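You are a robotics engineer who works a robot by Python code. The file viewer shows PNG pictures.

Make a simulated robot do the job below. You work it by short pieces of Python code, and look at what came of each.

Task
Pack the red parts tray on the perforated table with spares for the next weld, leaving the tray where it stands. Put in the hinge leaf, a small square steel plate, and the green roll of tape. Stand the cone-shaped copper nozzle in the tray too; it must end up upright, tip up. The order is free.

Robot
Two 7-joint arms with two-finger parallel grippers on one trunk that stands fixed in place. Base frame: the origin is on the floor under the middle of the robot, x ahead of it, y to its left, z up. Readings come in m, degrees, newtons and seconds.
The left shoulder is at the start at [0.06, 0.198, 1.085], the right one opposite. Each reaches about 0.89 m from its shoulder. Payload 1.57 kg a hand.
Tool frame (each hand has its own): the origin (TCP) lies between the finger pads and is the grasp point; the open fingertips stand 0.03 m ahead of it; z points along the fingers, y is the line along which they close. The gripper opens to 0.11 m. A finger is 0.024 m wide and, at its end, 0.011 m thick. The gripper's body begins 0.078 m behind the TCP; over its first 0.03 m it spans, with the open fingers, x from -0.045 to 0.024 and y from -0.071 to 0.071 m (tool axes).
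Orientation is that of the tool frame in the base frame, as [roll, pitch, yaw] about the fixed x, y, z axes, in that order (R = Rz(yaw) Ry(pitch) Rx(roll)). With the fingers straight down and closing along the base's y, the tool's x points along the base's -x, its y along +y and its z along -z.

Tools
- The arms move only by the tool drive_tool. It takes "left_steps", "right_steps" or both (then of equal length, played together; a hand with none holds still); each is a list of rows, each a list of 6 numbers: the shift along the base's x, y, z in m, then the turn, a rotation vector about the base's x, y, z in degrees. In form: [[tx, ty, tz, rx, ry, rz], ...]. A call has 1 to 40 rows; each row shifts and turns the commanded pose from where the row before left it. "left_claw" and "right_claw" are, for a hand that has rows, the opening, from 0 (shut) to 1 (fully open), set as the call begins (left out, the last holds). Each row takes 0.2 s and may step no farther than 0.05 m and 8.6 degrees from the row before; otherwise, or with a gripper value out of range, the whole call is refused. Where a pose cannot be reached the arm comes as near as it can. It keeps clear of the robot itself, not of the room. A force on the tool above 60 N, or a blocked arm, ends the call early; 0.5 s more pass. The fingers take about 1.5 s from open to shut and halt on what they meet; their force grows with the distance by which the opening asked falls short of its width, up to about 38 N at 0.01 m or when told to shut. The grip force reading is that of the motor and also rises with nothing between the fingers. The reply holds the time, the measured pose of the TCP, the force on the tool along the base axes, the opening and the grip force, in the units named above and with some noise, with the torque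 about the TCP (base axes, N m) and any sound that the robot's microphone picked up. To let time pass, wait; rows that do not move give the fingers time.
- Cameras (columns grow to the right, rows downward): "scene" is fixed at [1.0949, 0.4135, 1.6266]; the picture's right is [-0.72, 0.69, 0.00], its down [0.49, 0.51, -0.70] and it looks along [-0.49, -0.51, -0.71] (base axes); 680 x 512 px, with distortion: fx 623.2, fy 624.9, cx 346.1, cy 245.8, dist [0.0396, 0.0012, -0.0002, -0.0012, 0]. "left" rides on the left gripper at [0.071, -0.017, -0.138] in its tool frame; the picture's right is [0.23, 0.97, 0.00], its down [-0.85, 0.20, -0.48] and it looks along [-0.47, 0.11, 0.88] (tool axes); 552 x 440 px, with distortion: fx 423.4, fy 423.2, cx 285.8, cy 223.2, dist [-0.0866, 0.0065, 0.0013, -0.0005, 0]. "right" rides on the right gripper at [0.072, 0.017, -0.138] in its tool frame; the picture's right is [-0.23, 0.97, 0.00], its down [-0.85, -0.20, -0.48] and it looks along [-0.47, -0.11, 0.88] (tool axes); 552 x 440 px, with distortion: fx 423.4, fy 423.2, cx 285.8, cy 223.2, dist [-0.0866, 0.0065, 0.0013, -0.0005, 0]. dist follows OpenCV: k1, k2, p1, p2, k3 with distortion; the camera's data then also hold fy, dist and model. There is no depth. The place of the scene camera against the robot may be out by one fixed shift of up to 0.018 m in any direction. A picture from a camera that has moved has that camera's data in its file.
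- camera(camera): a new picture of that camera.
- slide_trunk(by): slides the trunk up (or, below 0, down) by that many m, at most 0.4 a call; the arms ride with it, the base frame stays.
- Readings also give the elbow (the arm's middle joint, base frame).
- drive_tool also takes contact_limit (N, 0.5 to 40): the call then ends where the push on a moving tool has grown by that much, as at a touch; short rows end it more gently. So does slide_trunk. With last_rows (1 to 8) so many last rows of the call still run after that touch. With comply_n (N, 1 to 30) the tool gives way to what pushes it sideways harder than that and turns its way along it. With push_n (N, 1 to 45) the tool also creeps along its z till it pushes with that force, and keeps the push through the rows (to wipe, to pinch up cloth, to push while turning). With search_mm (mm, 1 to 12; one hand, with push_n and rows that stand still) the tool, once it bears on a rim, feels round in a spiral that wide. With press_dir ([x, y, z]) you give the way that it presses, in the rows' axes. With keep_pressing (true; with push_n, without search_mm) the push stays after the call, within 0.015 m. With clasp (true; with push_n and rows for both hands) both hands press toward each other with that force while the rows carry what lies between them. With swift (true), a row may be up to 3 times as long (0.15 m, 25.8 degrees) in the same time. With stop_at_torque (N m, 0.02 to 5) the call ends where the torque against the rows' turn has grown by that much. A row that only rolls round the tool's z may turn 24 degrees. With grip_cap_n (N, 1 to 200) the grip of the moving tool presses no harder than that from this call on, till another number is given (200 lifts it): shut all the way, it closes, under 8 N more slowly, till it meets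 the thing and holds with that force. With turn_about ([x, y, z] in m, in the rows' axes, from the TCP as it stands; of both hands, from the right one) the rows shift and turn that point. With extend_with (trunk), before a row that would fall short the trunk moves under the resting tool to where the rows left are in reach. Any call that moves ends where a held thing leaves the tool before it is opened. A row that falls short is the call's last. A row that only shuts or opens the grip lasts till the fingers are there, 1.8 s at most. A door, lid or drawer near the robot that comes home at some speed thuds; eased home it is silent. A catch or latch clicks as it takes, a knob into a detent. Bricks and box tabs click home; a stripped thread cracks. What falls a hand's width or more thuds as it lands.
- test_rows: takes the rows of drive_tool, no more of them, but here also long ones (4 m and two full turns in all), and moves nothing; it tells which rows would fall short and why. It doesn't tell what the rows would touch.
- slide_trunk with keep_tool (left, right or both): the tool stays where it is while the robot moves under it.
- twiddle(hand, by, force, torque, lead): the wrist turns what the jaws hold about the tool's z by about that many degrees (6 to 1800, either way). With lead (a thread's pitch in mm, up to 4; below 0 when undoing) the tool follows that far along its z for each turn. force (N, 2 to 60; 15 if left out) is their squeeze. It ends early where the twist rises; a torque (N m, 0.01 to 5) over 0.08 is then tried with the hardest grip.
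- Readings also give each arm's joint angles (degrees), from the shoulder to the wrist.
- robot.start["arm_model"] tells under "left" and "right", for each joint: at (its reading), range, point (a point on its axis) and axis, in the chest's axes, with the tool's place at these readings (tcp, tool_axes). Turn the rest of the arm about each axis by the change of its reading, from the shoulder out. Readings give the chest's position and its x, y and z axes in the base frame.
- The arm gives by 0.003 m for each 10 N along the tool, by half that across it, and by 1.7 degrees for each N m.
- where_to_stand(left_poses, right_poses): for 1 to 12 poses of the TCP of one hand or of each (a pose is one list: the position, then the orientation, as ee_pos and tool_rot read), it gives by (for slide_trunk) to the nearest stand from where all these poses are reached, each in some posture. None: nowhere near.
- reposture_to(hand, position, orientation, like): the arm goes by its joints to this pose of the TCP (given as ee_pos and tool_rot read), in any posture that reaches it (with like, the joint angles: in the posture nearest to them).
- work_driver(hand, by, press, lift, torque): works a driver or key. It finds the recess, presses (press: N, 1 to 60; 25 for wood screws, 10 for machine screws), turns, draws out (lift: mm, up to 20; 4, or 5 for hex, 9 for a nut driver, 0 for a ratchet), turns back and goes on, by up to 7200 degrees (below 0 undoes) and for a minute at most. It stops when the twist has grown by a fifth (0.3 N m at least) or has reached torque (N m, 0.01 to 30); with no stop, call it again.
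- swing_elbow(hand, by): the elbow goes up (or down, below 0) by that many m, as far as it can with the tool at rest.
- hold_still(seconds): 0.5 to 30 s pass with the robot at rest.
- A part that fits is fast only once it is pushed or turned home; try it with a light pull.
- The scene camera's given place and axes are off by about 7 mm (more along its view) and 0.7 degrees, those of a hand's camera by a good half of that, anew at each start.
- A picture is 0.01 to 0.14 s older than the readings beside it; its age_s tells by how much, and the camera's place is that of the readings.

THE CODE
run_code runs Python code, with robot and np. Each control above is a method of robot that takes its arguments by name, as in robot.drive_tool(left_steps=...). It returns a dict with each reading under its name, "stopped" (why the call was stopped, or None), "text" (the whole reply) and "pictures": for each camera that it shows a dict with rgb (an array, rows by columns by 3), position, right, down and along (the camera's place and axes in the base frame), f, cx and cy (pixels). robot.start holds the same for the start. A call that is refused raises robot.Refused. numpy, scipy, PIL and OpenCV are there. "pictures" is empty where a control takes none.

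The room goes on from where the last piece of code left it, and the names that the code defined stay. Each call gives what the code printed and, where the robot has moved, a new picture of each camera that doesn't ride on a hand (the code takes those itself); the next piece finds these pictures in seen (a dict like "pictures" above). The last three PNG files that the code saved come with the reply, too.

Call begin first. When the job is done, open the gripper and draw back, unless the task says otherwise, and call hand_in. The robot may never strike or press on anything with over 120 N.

Request:
begin()

```text
The code runs in /workdir/runs/start0.
time: 0.0
left_ee_pos: [0.5489, 0.198, 1.0844]
left_tool_rot: [179.9, 0.0, 180.0]
left_contact_force: [0.3, 0.5, 1.0]
left_ft_torque: [0.01, 0.03, -0.01]
left_gripper_width: 0.1102
left_grasp_force: 0.1
left_joint angles: [-31.4, 26.7, -30.7, 78.3, -6.9, 79.5, 4.7]
left_elbow: [0.2087, 0.2216, 1.3539]
right_ee_pos: [0.5491, -0.1975, 1.0855]
right_tool_rot: [-180.0, 0.0, -179.9]
right_contact_force: [0.7, -0.2, 0.2]
right_ft_torque: [0.01, 0.05, -0.01]
right_gripper_width: 0.1099
right_grasp_force: 0.1
right_joint angles: [-26.9, 25.6, -24.0, 78.3, -10.0, 79.8, 6.7]
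right_elbow: [0.21, -0.2359, 1.3542]
trunk travel left (down, up): [-0.533, 0.057]
chest position: [0.0021, -0.0001, 1.084]
chest axes: [[1.0, 0.0, -0.002], [0.0, 1.0, 0.0], [0.002, 0.0, 1.0]]
at 0 s; pictures: scene
```

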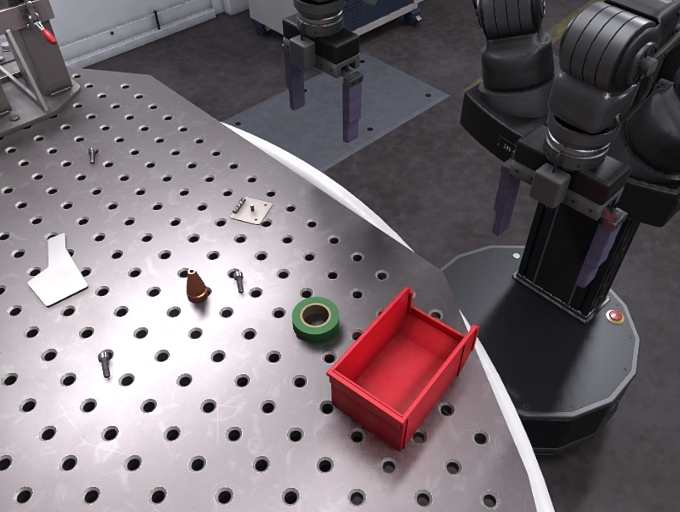

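```python
from PIL import Image
import cv2
print(robot.start.keys())
print({k:v for k,v in robot.start['pictures']['scene'].items() if k!='rgb'})
print(robot.start['arm_model'])
def save(p,name,scale=1):
    im=Image.fromarray(p['rgb'])
    if scale!=1: im=im.resize((int(im.width*scale),int(im.height*scale)),Image.LANCZOS)
    im.save(name)
S0=robot.start['pictures']['scene']
save(S0,'s.png',2)
r=robot.camera(camera='left');L0=r['pictures']['left'];print(r['text']);save(L0,'l.png',2)
r=robot.camera(camera='right');R0=r['pictures']['right'];save(R0,'r.png',2)
print({k:v for k,v in L0.items() if k!='rgb'})
```

```text
dict_keys(['stopped', 'text', 'time', 'left_ee_pos', 'left_tool_rot', 'left_contact_force', 'left_ft_torque', 'left_gripper_width', 'left_grasp_force', 'left_joint angles', 'left_elbow', 'right_ee_pos', 'right_tool_rot', 'right_contact_force', 'right_ft_torque', 'right_gripper_width', 'right_grasp_force', 'right_joint angles', 'right_elbow', 'trunk travel left (down, up)', 'chest position', 'chest axes', 'pictures', 'arm_model'])
{'position': array([1.0949, 0.4135, 1.6266]), 'right': array([-0.7192,  0.6949,  0.    ]), 'down': array([ 0.4935,  0.5107, -0.704 ]), 'along': array([-0.4892, -0.5063, -0.7102]), 'f': 623.2, 'cx': 346.1, 'cy': 245.8, 'fy': 624.9, 'dist': array([ 0.0396,  0.0012, -0.0002, -0.0012,  0.    ]), 'model': 'radial', 'age_s': 0.079}
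{'left': {'at': [-31.38, 26.72, -30.65, 78.31, -6.89, 79.5, 4.66], 'range': [[-129.0, 129.0], [-84.0, 118.0], [-147.0, 147.0], [2.0, 147.0], [-164.0, 164.0], [-81.0, 81.0], [-172.0, 172.0]], 'point': [[0.0582, 0.1435, -0.1502], [0.0579, 0.1984, 0.0004], [0.0932, 0.2064, 0.0854], [0.2088, 0.2215, 0.2703], [0.3207, 0.2167, 0.2863], [0.5441, 0.1984, 0.2454], [0.5443, 0.1984, 0.1754]], 'axis': [[-0.0018, 0.3429, 0.9394], [0.5212, 0.802, -0.2918], [-0.3821, -0.0864, -0.9201], [0.0593, 0.9913, -0.1177], [-0.9805, 0.08, 0.1794], [0.0814, 0.9967, 0.0003], [-0.003, 0.0, 1.0]], 'slides': [False, False, False, False, False, False, False], 'tcp': [0.5448, 0.1985, 0.0024], 'tool_axes': [[-1.0, 0.0001, -0.003], [0.0001, 1.0, 0.0], [0.003, 0.0, -1.0]]}, 'right': {'at': [-26.89, 25.63, -24.02, 78.33, -9.97, 79.84, 6.75], 'range': [[-129.0, 129.0], [-84.0, 118.0], [-147.0, 147.0], [2.0, 147.0], [-164.0, 164.0], [-81.0, 81.0], [-172.0, 172.0]], 'point': [[0.0582, -0.1434, -0.1502], [0.0579, -0.1984, 0.0004], [0.0933, -0.21, 0.0849], [0.2093, -0.2318, 0.2689], [0.321, -0.2248, 0.2853], [0.5438, -0.1984, 0.2458], [0.544, -0.1984, 0.1758]], 'axis': [[0.0018, 0.3429, -0.9394], [-0.453, 0.8378, 0.3049], [0.384, -0.1254, 0.9148], [-0.0862, 0.9816, 0.1707], [0.978, 0.116, -0.1734], [-0.1178, 0.993, 0.0002], [0.003, 0.0005, -1.0]], 'slides': [False, False, False, False, False, False, False], 'tcp': [0.5445, -0.1983, 0.0028], 'tool_axes': [[-1.0, -0.0002, -0.003], [-0.0002, 1.0, 0.0005], [0.003, 0.0005, -1.0]]}}
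taken
{'position': array([0.4772, 0.1824, 1.2238]), 'right': array([-0.2258,  0.9742,  0.0016]), 'down': array([0.8556, 0.1975, 0.4785]), 'along': array([ 0.4658,  0.1095, -0.8781]), 'f': 423.4, 'cx': 285.8, 'cy': 223.2, 'fy': 423.2, 'dist': array([-0.0866,  0.0065,  0.0013, -0.0005,  0.    ]), 'model': 'radial', 'age_s': 0.04}
at 0 s; pictures: s.png, l.png, r.png
```

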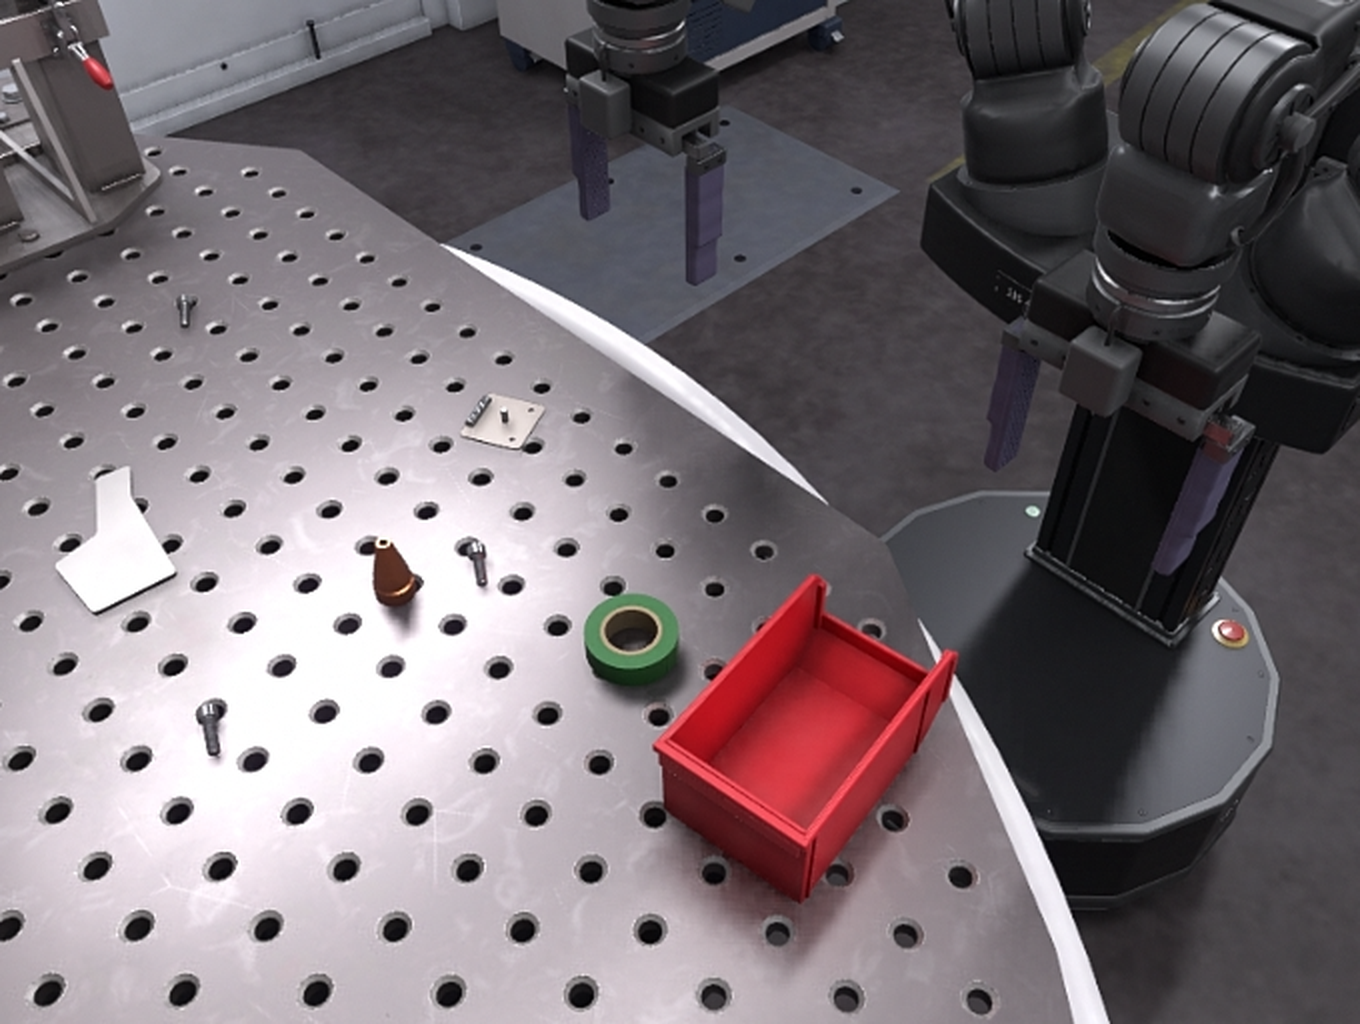

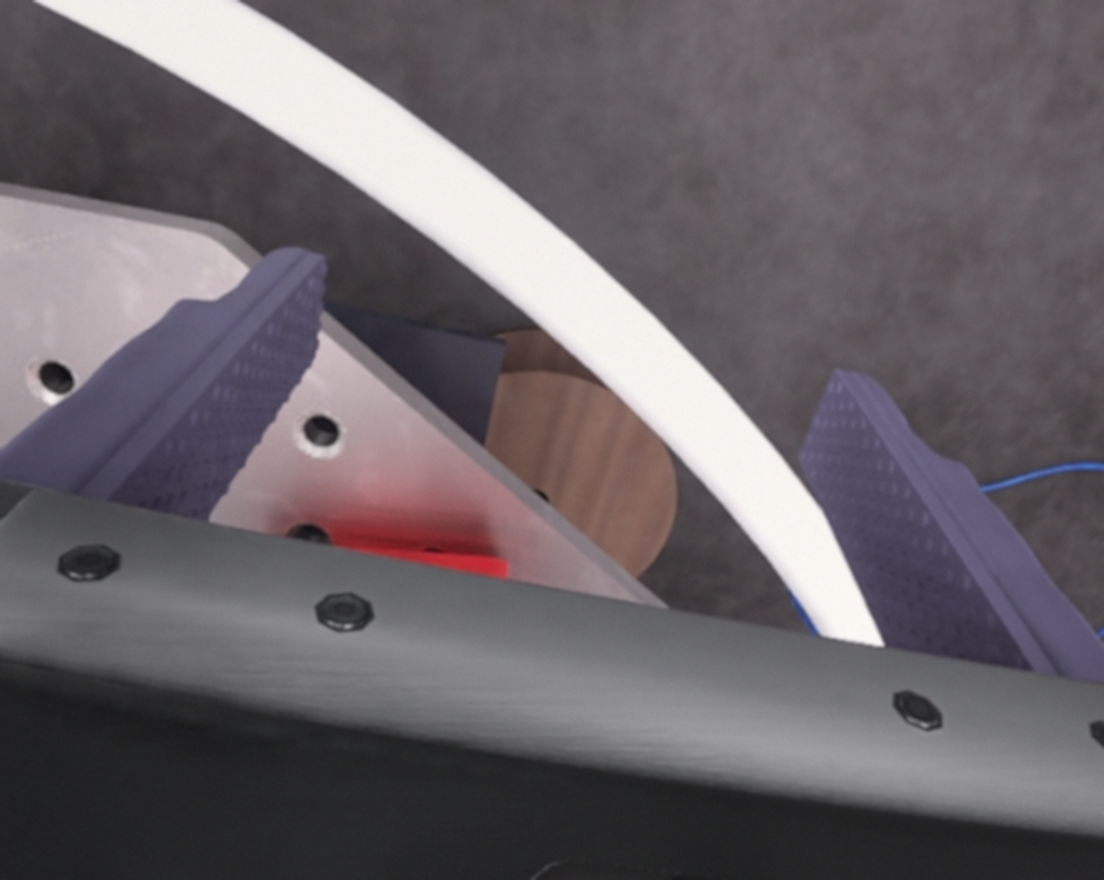

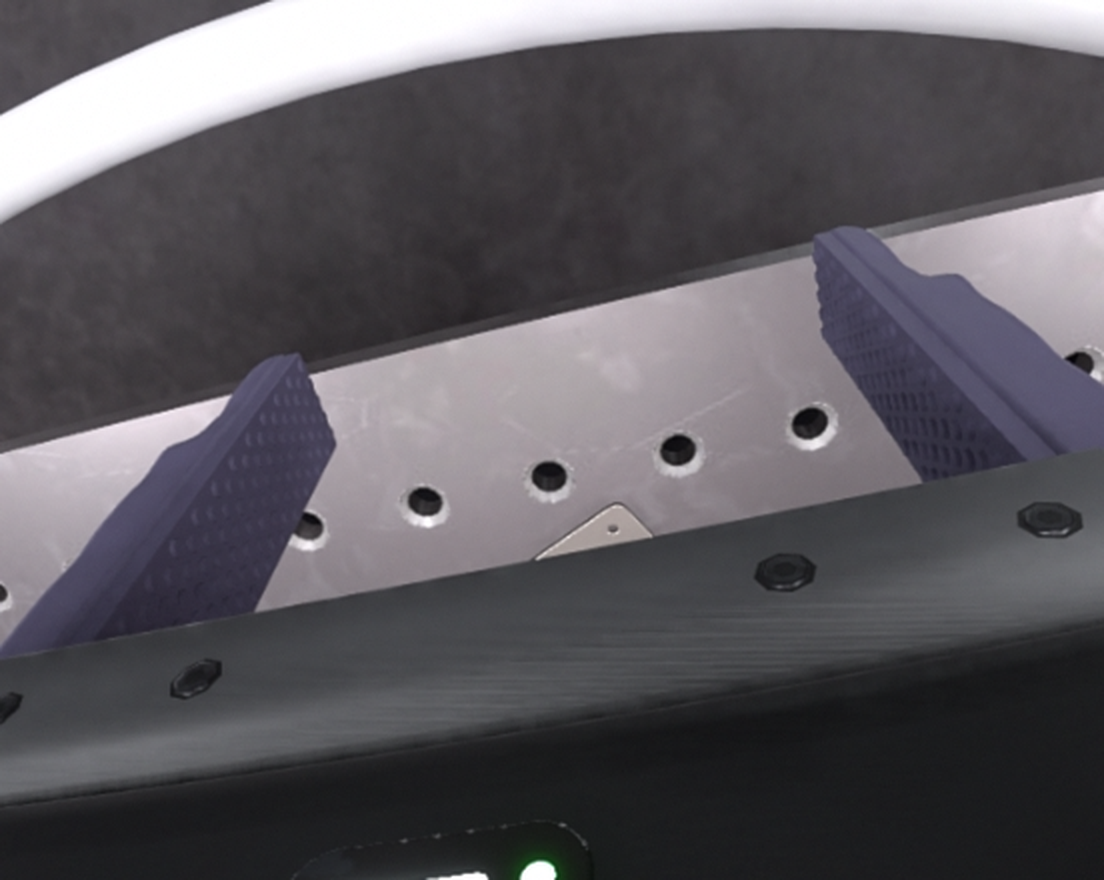

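```python
from scipy.spatial.transform import Rotation as Rot
def K(p): return np.array([[p['f'],0,p['cx']],[0,p.get('fy',p['f']),p['cy']],[0,0,1.]])
def Rm(p): return np.array([p['right'],p['down'],p['along']]).T
def ray(p,u,v):
    n=cv2.undistortPoints(np.array([[[u,v]]],float),K(p),np.array(p['dist'],float))[0,0]
    d=Rm(p)@np.array([n[0],n[1],1.]); return np.array(p['position'],float),d/np.linalg.norm(d)
def onz(p,u,v,z):
    o,d=ray(p,u,v); return o+d*(z-o[2])/d[2]
def proj(p,X):
    X=np.atleast_2d(X); c=(X-p['position'])@Rm(p)
    return cv2.projectPoints(c.astype(float),np.zeros(3),np.zeros(3),K(p),np.array(p['dist'],float))[0][:,0]
def tri(obs):
    A=np.zeros((3,3));b=np.zeros(3);rs=[]
    for p,u,v in obs:
        o,d=ray(p,u,v);M=np.eye(3)-np.outer(d,d);A+=M;b+=M@o;rs.append((o,M))
    X=np.linalg.solve(A,b); return X,[round(float(np.linalg.norm(M@(X-o))),4) for o,M in rs]
np.set_printoptions(precision=4,suppress=True)
print(tri([(S0,531/2,409/2),(R0,612/2,528/2)]))
def crop(p,box,name,scale=6):
    im=Image.fromarray(p['rgb']).crop(box); im=im.resize((im.width*scale,im.height*scale),Image.BICUBIC); im.save(name)
crop(S0,(215,180,290,240),'c1.png',12)
crop(S0,(165,250,260,320),'c2.png',10)
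crop(S0,(280,275,490,460),'c3.png',5)
```

```text
(array([ 0.661 , -0.2139,  0.9575]), [0.0065, 0.0065])
at 0 s; pictures: c1.png, c2.png, c3.png
```

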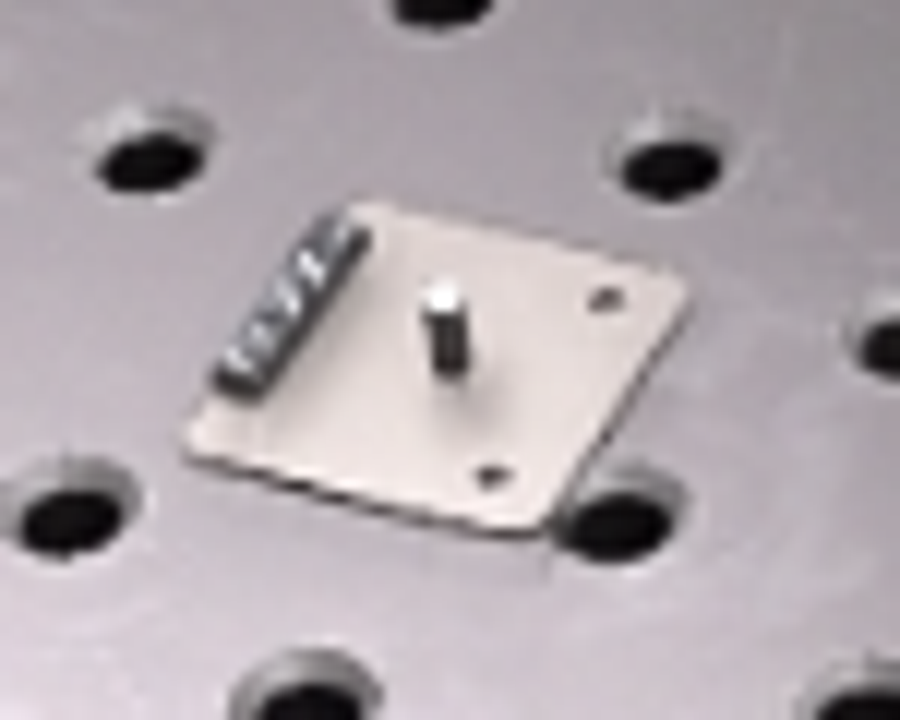

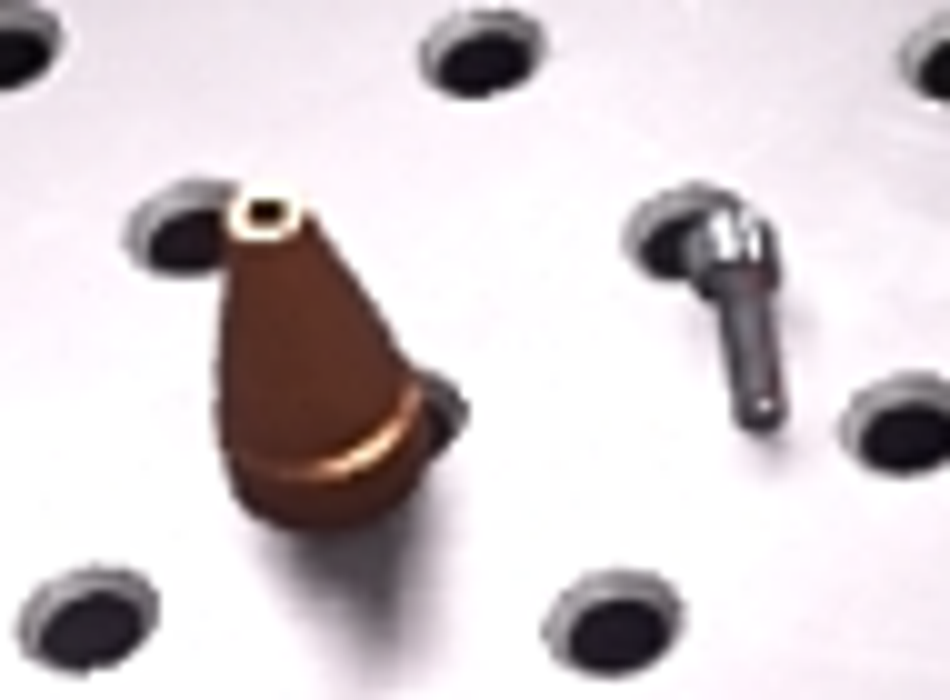

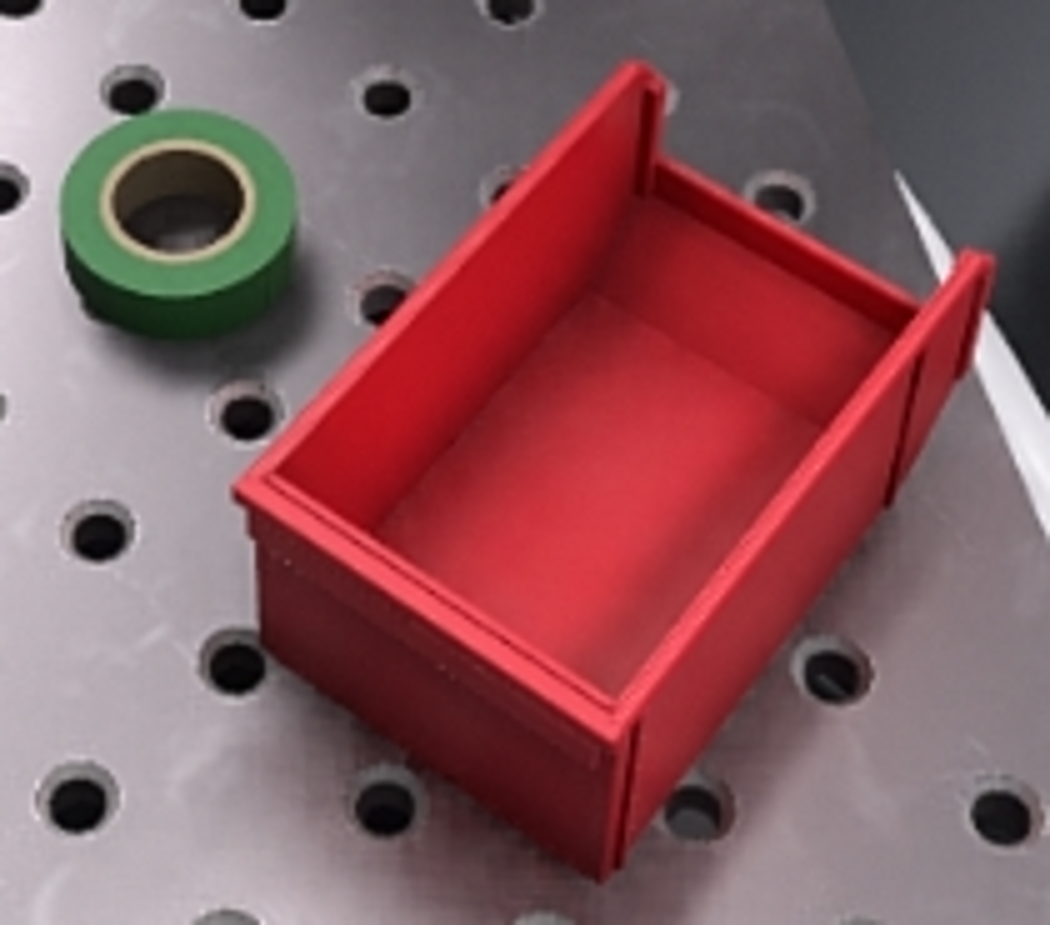

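```python
for z in (0.93,0.945,0.96):
    print('z',z)
    hs=[(309,527),(425,501),(548,476),(678,451),(810,423)]
    P=np.array([onz(R0,u/2,v/2,z) for u,v in hs]);print(P, np.linalg.norm(np.diff(P,axis=0),axis=1))
    hs=[(49,992),(183,991),(316,992),(450,993),(582,994),(714,996),(846,997),(980,999)]
    P=np.array([onz(S0,u/2,v/2,z) for u,v in hs]);print(np.linalg.norm(np.diff(P,axis=0),axis=1))
z=0.945
for n,(u,v,h) in dict(hinge=(252,211,0),noz=(197.5,294,0),tape=(316,314,.02),t1=(280+240/5,275+490/5,.07),t2=(280+620/5,275+735/5,.07),t3=(280+975/5,275+255/5,.07),t4=(280+635/5,275+65/5,.07),tb=(280+605/5,275+880/5,0),tb2=(280+262/5,275+640/5,0),bolt=(238,280,0)).items():
    print(n,onz(S0,u,v,z+h))
```

```text
z 0.93
[[ 0.6452 -0.3353  0.93  ]
 [ 0.644  -0.2834  0.93  ]
 [ 0.6439 -0.2313  0.93  ]
 [ 0.6445 -0.1782  0.93  ]
 [ 0.644  -0.1254  0.93  ]] [0.0519 0.0521 0.0531 0.0528]
[0.0735 0.0739 0.0748 0.0739 0.0739 0.0738 0.0746]
z 0.945
[[ 0.6366 -0.3275  0.945 ]
 [ 0.6354 -0.2782  0.945 ]
 [ 0.6354 -0.2288  0.945 ]
 [ 0.636  -0.1784  0.945 ]
 [ 0.6355 -0.1283  0.945 ]] [0.0493 0.0495 0.0503 0.0501]
[0.0719 0.0723 0.0731 0.0723 0.0723 0.0722 0.073 ]
z 0.96
[[ 0.628  -0.3197  0.96  ]
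 [ 0.6269 -0.2731  0.96  ]
 [ 0.6269 -0.2263  0.96  ]
 [ 0.6274 -0.1786  0.96  ]
 [ 0.627  -0.1312  0.96  ]] [0.0466 0.0468 0.0476 0.0474]
[0.0703 0.0707 0.0715 0.0707 0.0707 0.0706 0.0714]
hinge [ 0.6803 -0.236   0.945 ]
noz [ 0.8449 -0.1502  0.945 ]
tape [0.7581 0.0065 0.965 ]
t1 [0.8311 0.1106 1.015 ]
t2 [0.8139 0.2126 1.015 ]
t3 [0.6559 0.1863 1.015 ]
t4 [0.6702 0.0875 1.015 ]
tb [0.8115 0.2118 0.945 ]
tb2 [0.8262 0.1112 0.945 ]
bolt [ 0.7874 -0.1316  0.945 ]
at 0 s; pictures: none, as the robot has not moved
```

```python
ST=dict(robot.start)
def upd(r):
    for k,v in r.items():
        if k not in('pictures',): ST[k]=v
    return r
def pose(h): return np.array(ST[h+'_ee_pos'],float), Rot.from_euler('xyz',ST[h+'_tool_rot'],degrees=True)
R_down=Rot.from_matrix(np.array([[-1,0,0],[0,1,0],[0,0,-1.]]))
def ori(tilt,yaw,roll=0):
    # lean forward by tilt, heading yaw, roll about tool z
    return Rot.from_euler('z',yaw,degrees=True)*Rot.from_euler('y',-tilt,degrees=True)*R_down*Rot.from_euler('z',roll,degrees=True)
def rows_to(h,p,R=None,step=0.03,astep=6,n=None):
    p0,R0_=pose(h)
    d=np.array(p,float)-p0
    rv=np.zeros(3) if R is None else (R*R0_.inv()).as_rotvec(degrees=True)
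    if n is None: n=int(max(1,np.ceil(np.linalg.norm(d)/step),np.ceil(np.linalg.norm(rv)/astep)))
    return [list(map(float,np.r_[d/n,rv/n]))]*n
def brief(r,h):
    print(h,'pos',r[h+'_ee_pos'],'rot',r[h+'_tool_rot'],'F',r[h+'_contact_force'],'w',r[h+'_gripper_width'],'g',r[h+'_grasp_force'],'q',r[h+'_joint angles'],'stop',r['stopped'])
def move(h,p,R=None,step=0.03,astep=6,claw=None,hold=1,**kw):
    rows=rows_to(h,p,R,step,astep)+[[0]*6]*hold
    a={h+'_steps':rows}
    if claw is not None: a[h+'_claw']=claw
    r=upd(robot.drive_tool(**a,**kw)); brief(r,h); return r
def test(h,p,R):
    r=robot.test_rows(**{h+'_steps':rows_to(h,p,R)}); print(r['text']); return r
def cam(c,name=None,scale=2):
    p=robot.camera(camera=c)['pictures'][c]
    if name: save(p,name,scale)
    return p
r=upd(robot.slide_trunk(by=0.05)); print(r['text'])
test('right',[0.62,-0.2,1.17],ori(20,0))
test('left',[0.62,0.14,1.19],ori(20,0))
```

```text
time: 1.2
left_ee_pos: [0.5484, 0.1976, 1.135]
left_tool_rot: [179.9, 0.0, 180.0]
left_contact_force: [1.4, -0.5, 0.0]
left_ft_torque: [0.0, 0.01, 0.03]
left_gripper_width: 0.1102
left_grasp_force: 0.1
left_joint angles: [-31.2, 26.7, -30.3, 78.4, -7.0, 79.5, 4.8]
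left_elbow: [0.2121, 0.2248, 1.4069]
right_ee_pos: [0.5476, -0.1981, 1.1344]
right_tool_rot: [-180.0, -0.1, -179.9]
right_contact_force: [-0.3, -0.3, 0.8]
right_ft_torque: [0.0, -0.02, -0.01]
right_gripper_width: 0.1099
right_grasp_force: 0.2
right_joint angles: [-26.6, 25.6, -23.7, 78.4, -10.1, 79.9, 6.8]
right_elbow: [0.2097, -0.2305, 1.4051]
trunk travel left (down, up): [-0.583, 0.007]
chest position: [0.0023, 0.0001, 1.134]
chest axes: [[1.0, 0.0, -0.0021], [0.0, 1.0, 0.0], [0.0021, 0.0, 1.0]]
every row is in reach
every row is in reach
at 1 s; pictures: scene
```

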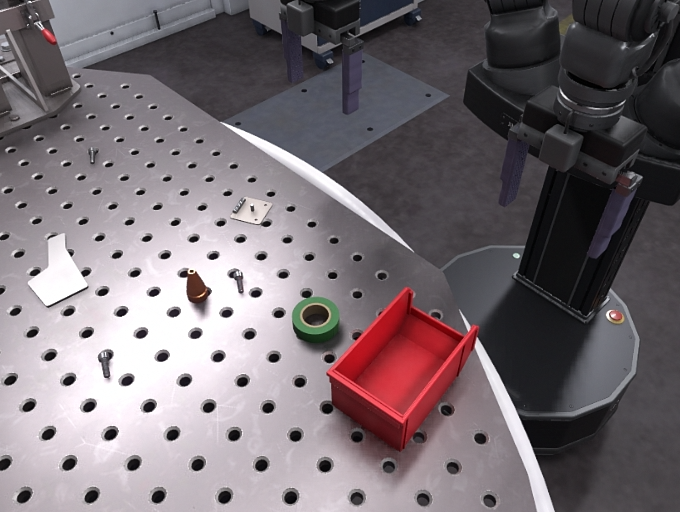

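```python
move('right',[0.66,-0.19,1.13],ori(20,0))
move('left',[0.68,0.13,1.15],ori(20,0))
R1=cam('right','r.png');L1=cam('left','l.png')
```

```text
right pos [0.66, -0.1902, 1.1325] rot [-180.0, 20.0, -179.9] F [0.6, -0.2, -0.8] w 0.1099 g 0.2 q [-24.1, 32.0, -22.7, 72.0, -10.8, 59.9, 6.9] stop None
left pos [0.6782, 0.1297, 1.1512] rot [-179.8, 20.1, -179.8] F [0.6, 0.5, -0.3] w 0.1102 g 0.0 q [-30.5, 39.6, -27.4, 61.6, -5.9, 65.1, 9.6] stop None
at 6 s; pictures: scene, r.png, l.png
```

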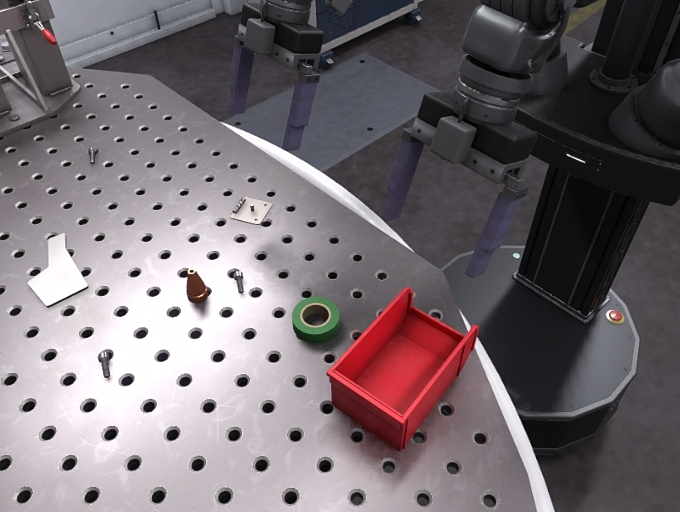

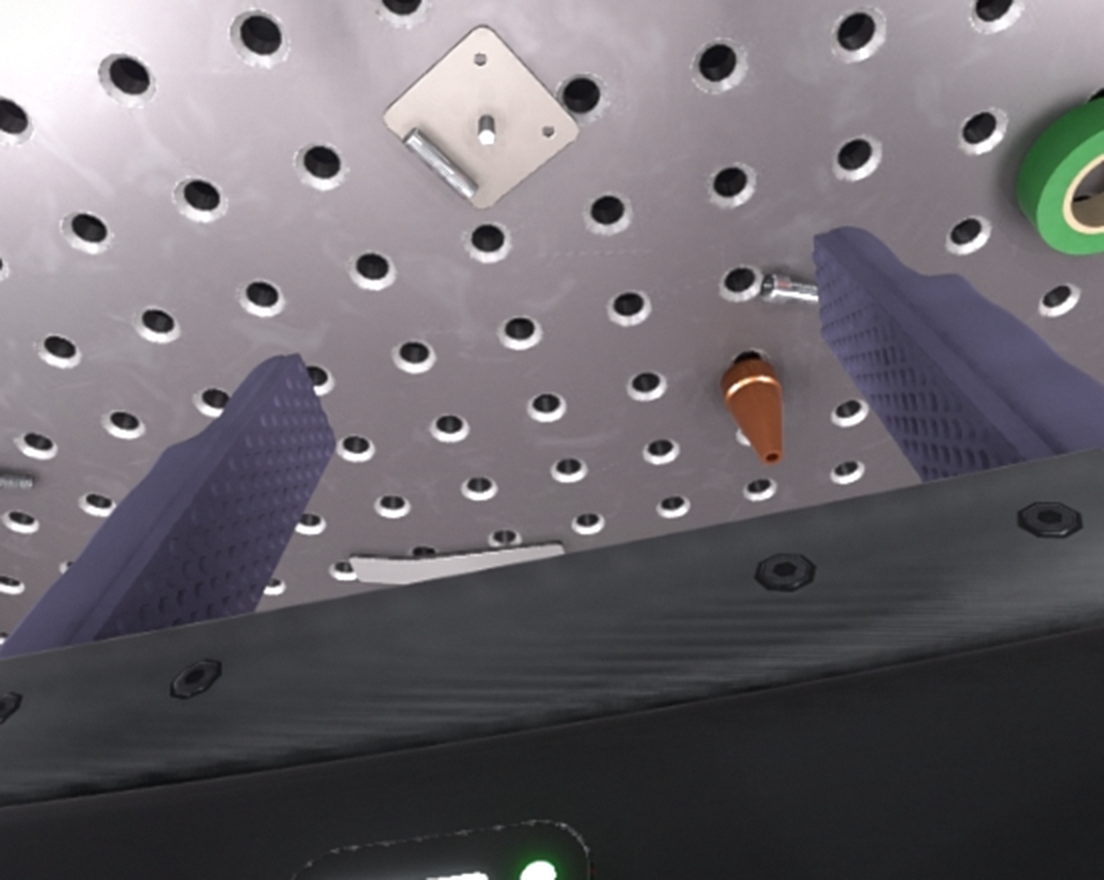

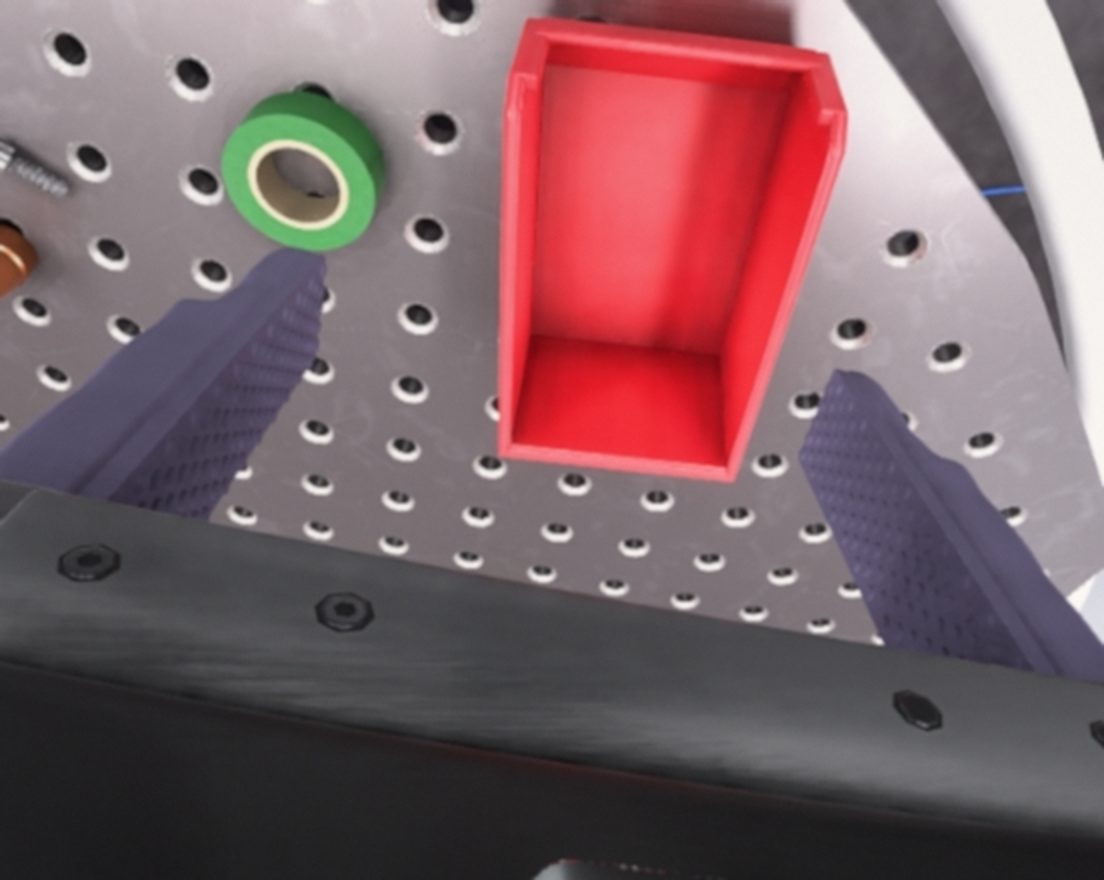

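```python
VIEWS=[('right',R0),('right',R1),('left',L1)]
def snap(h,name=None):
    robot.hold_still(seconds=0.5)
    p=cam(h,name); VIEWS.append((h,p)); return p
move('left',[0.70,0.22,1.15],ori(15,-20)); L2=snap('left')
move('left',[0.74,0.15,1.13],ori(15,10)); L3=snap('left')
move('left',[0.62,0.14,1.10],ori(25,9)); L4=snap('left')
def mont(ps,name,scale=1.5):
    ims=[Image.fromarray(p['rgb'][:330]) for p in ps]
    w,h=ims[0].size
    M=Image.new('RGB',(w*2,h*((len(ims)+1)//2)))
    for i,im in enumerate(ims): M.paste(im,((i%2)*w,(i//2)*h))
    M.resize((int(M.width*scale),int(M.height*scale)),Image.LANCZOS).save(name)
save(L2,'a.png',2);save(L3,'b.png',2);save(L4,'c.png',2)
```

```text
left pos [0.7012, 0.2217, 1.1527] rot [179.6, 15.2, 160.0] F [0.9, 0.0, -0.7] w 0.1102 g 0.1 q [-9.7, 46.9, -13.9, 38.6, -5.0, 80.7, -21.0] stop None
left pos [0.7129, 0.1975, 1.1407] rot [-179.9, 15.3, 170.1] F [-0.6, 0.1, 0.9] w 0.1102 g 0.1 q [-15.1, 51.3, -23.8, 35.8, 1.1, 80.1, -10.5] stop None
left pos [0.62, 0.1396, 1.0998] rot [179.9, 24.9, -171.1] F [-0.8, -0.4, 0.4] w 0.1102 g 0.1 q [-46.6, 29.3, -40.0, 92.0, -13.0, 45.1, 25.8] stop None
at 11 s; pictures: scene, a.png, b.png, c.png
```

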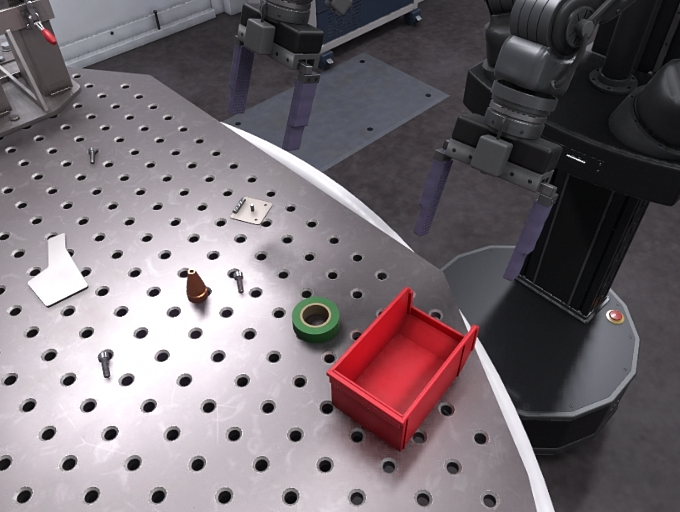

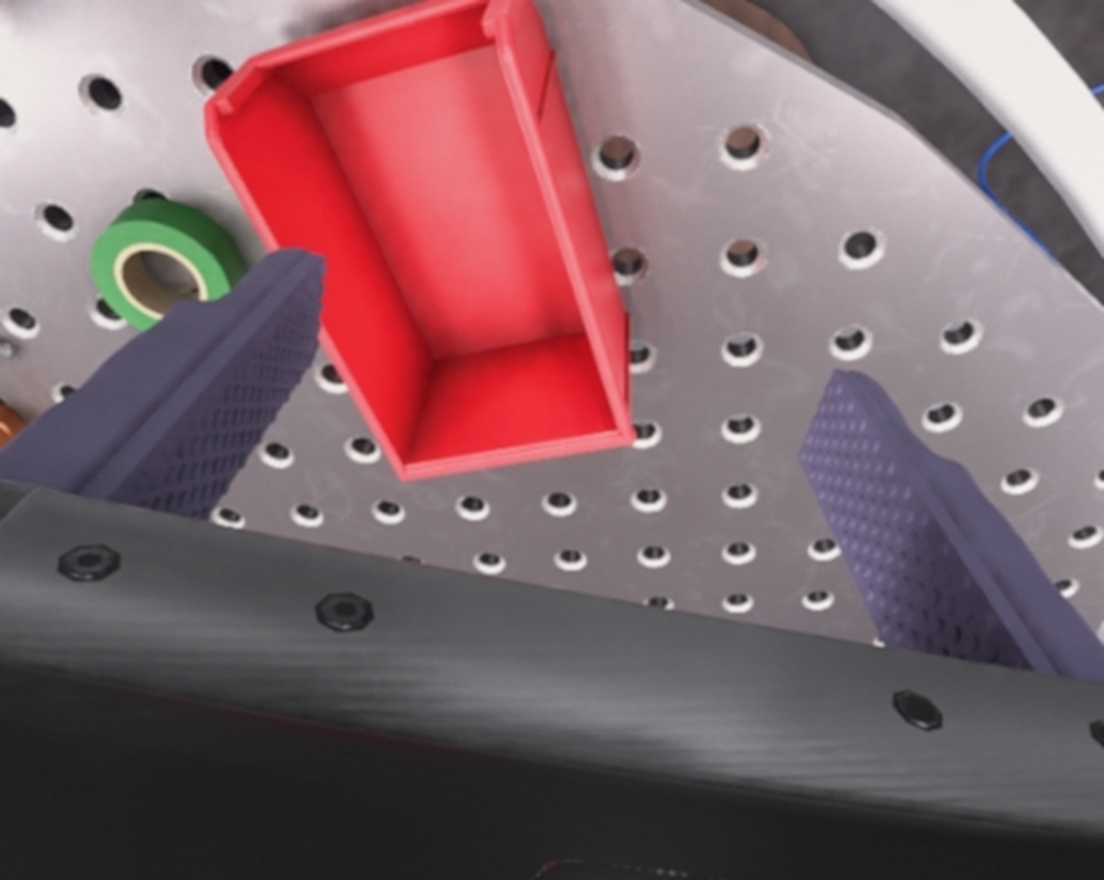

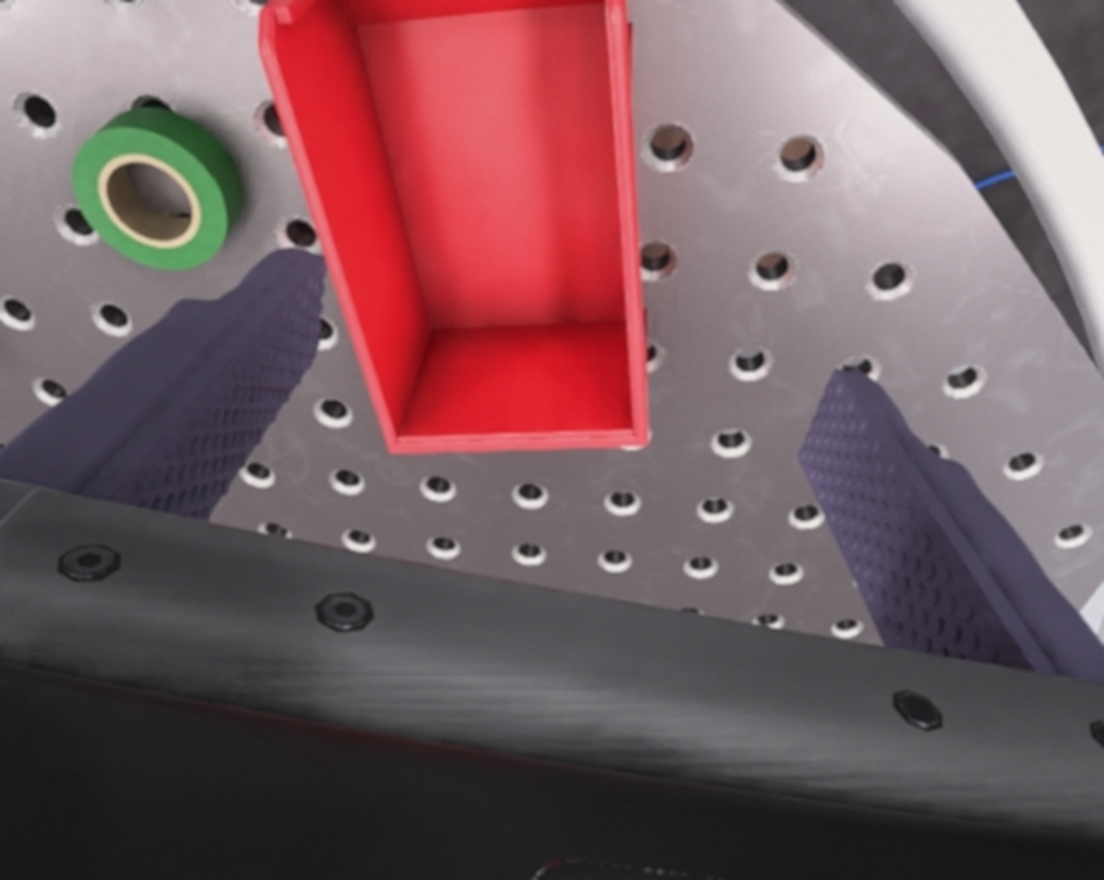

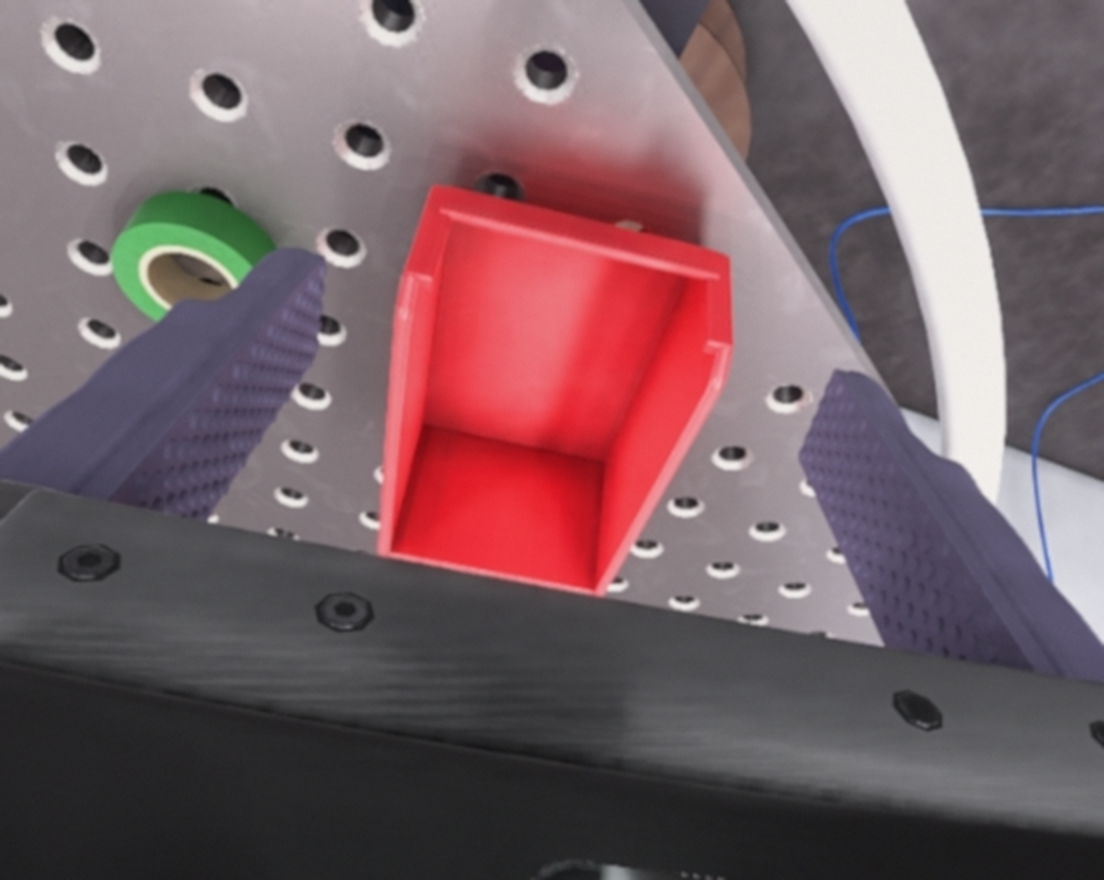

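```python
def move(h,p,R=None,step=0.03,astep=6,claw=None,hold=1,quiet=False,**kw):
    rows=rows_to(h,p,R,step,astep)+[[0]*6]*hold
    a={h+'_steps':rows}
    if claw is not None: a[h+'_claw']=claw
    r=upd(robot.drive_tool(**a,**kw))
    if not quiet: brief(r,h)
    ex=[l for l in r['text'].split('\n') if not l.startswith(('time','left_','right_','trunk travel','chest'))]
    if ex: print('  NOTE',ex)
    return r
move('left',[0.58,0.24,1.13],ori(20,0))
move('right',[0.72,-0.17,1.08],ori(25,0)); R2=snap('right')
move('right',[0.68,-0.08,1.11],ori(22,-20)); R3=snap('right')
move('right',[0.62,-0.24,1.07],ori(15,20)); R4=snap('right')
save(R2,'a.png',2);save(R3,'b.png',2);save(R4,'c.png',2)
```

```text
left pos [0.5819, 0.2419, 1.1307] rot [179.9, 20.4, 179.8] F [0.0, 0.2, -0.1] w 0.1102 g 0.0 q [-37.1, 16.0, -38.5, 94.3, -12.0, 52.8, 3.4] stop None
  NOTE ["left joints allow a turn about the tool's z of: [180.0, -220.0]"]
right pos [0.7187, -0.1711, 1.0796] rot [179.8, 25.0, 179.9] F [0.3, -0.9, -0.6] w 0.1099 g 0.0 q [-20.7, 42.2, -21.3, 66.1, -9.2, 50.4, 7.6] stop None
  NOTE ["right joints allow a turn about the tool's z of: [190.0, -200.0]"]
right pos [0.681, -0.0799, 1.1091] rot [-179.8, 22.1, 160.1] F [-0.8, -0.3, 0.3] w 0.1099 g 0.1 q [-37.4, 46.9, -29.5, 62.3, -12.5, 62.6, 39.4] stop None
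  NOTE ["right joints allow a turn about the tool's z of: [150.0, -230.0]"]
right pos [0.6179, -0.2414, 1.0708] rot [179.8, 15.2, -160.1] F [0.4, -0.6, 0.6] w 0.1099 g 0.0 q [-12.5, 27.1, -17.4, 83.1, -7.0, 56.0, -21.4] stop None
  NOTE ["right joints allow a turn about the tool's z of: [230.0, -160.0]"]
at 18 s; pictures: scene, a.png, b.png, c.png
```

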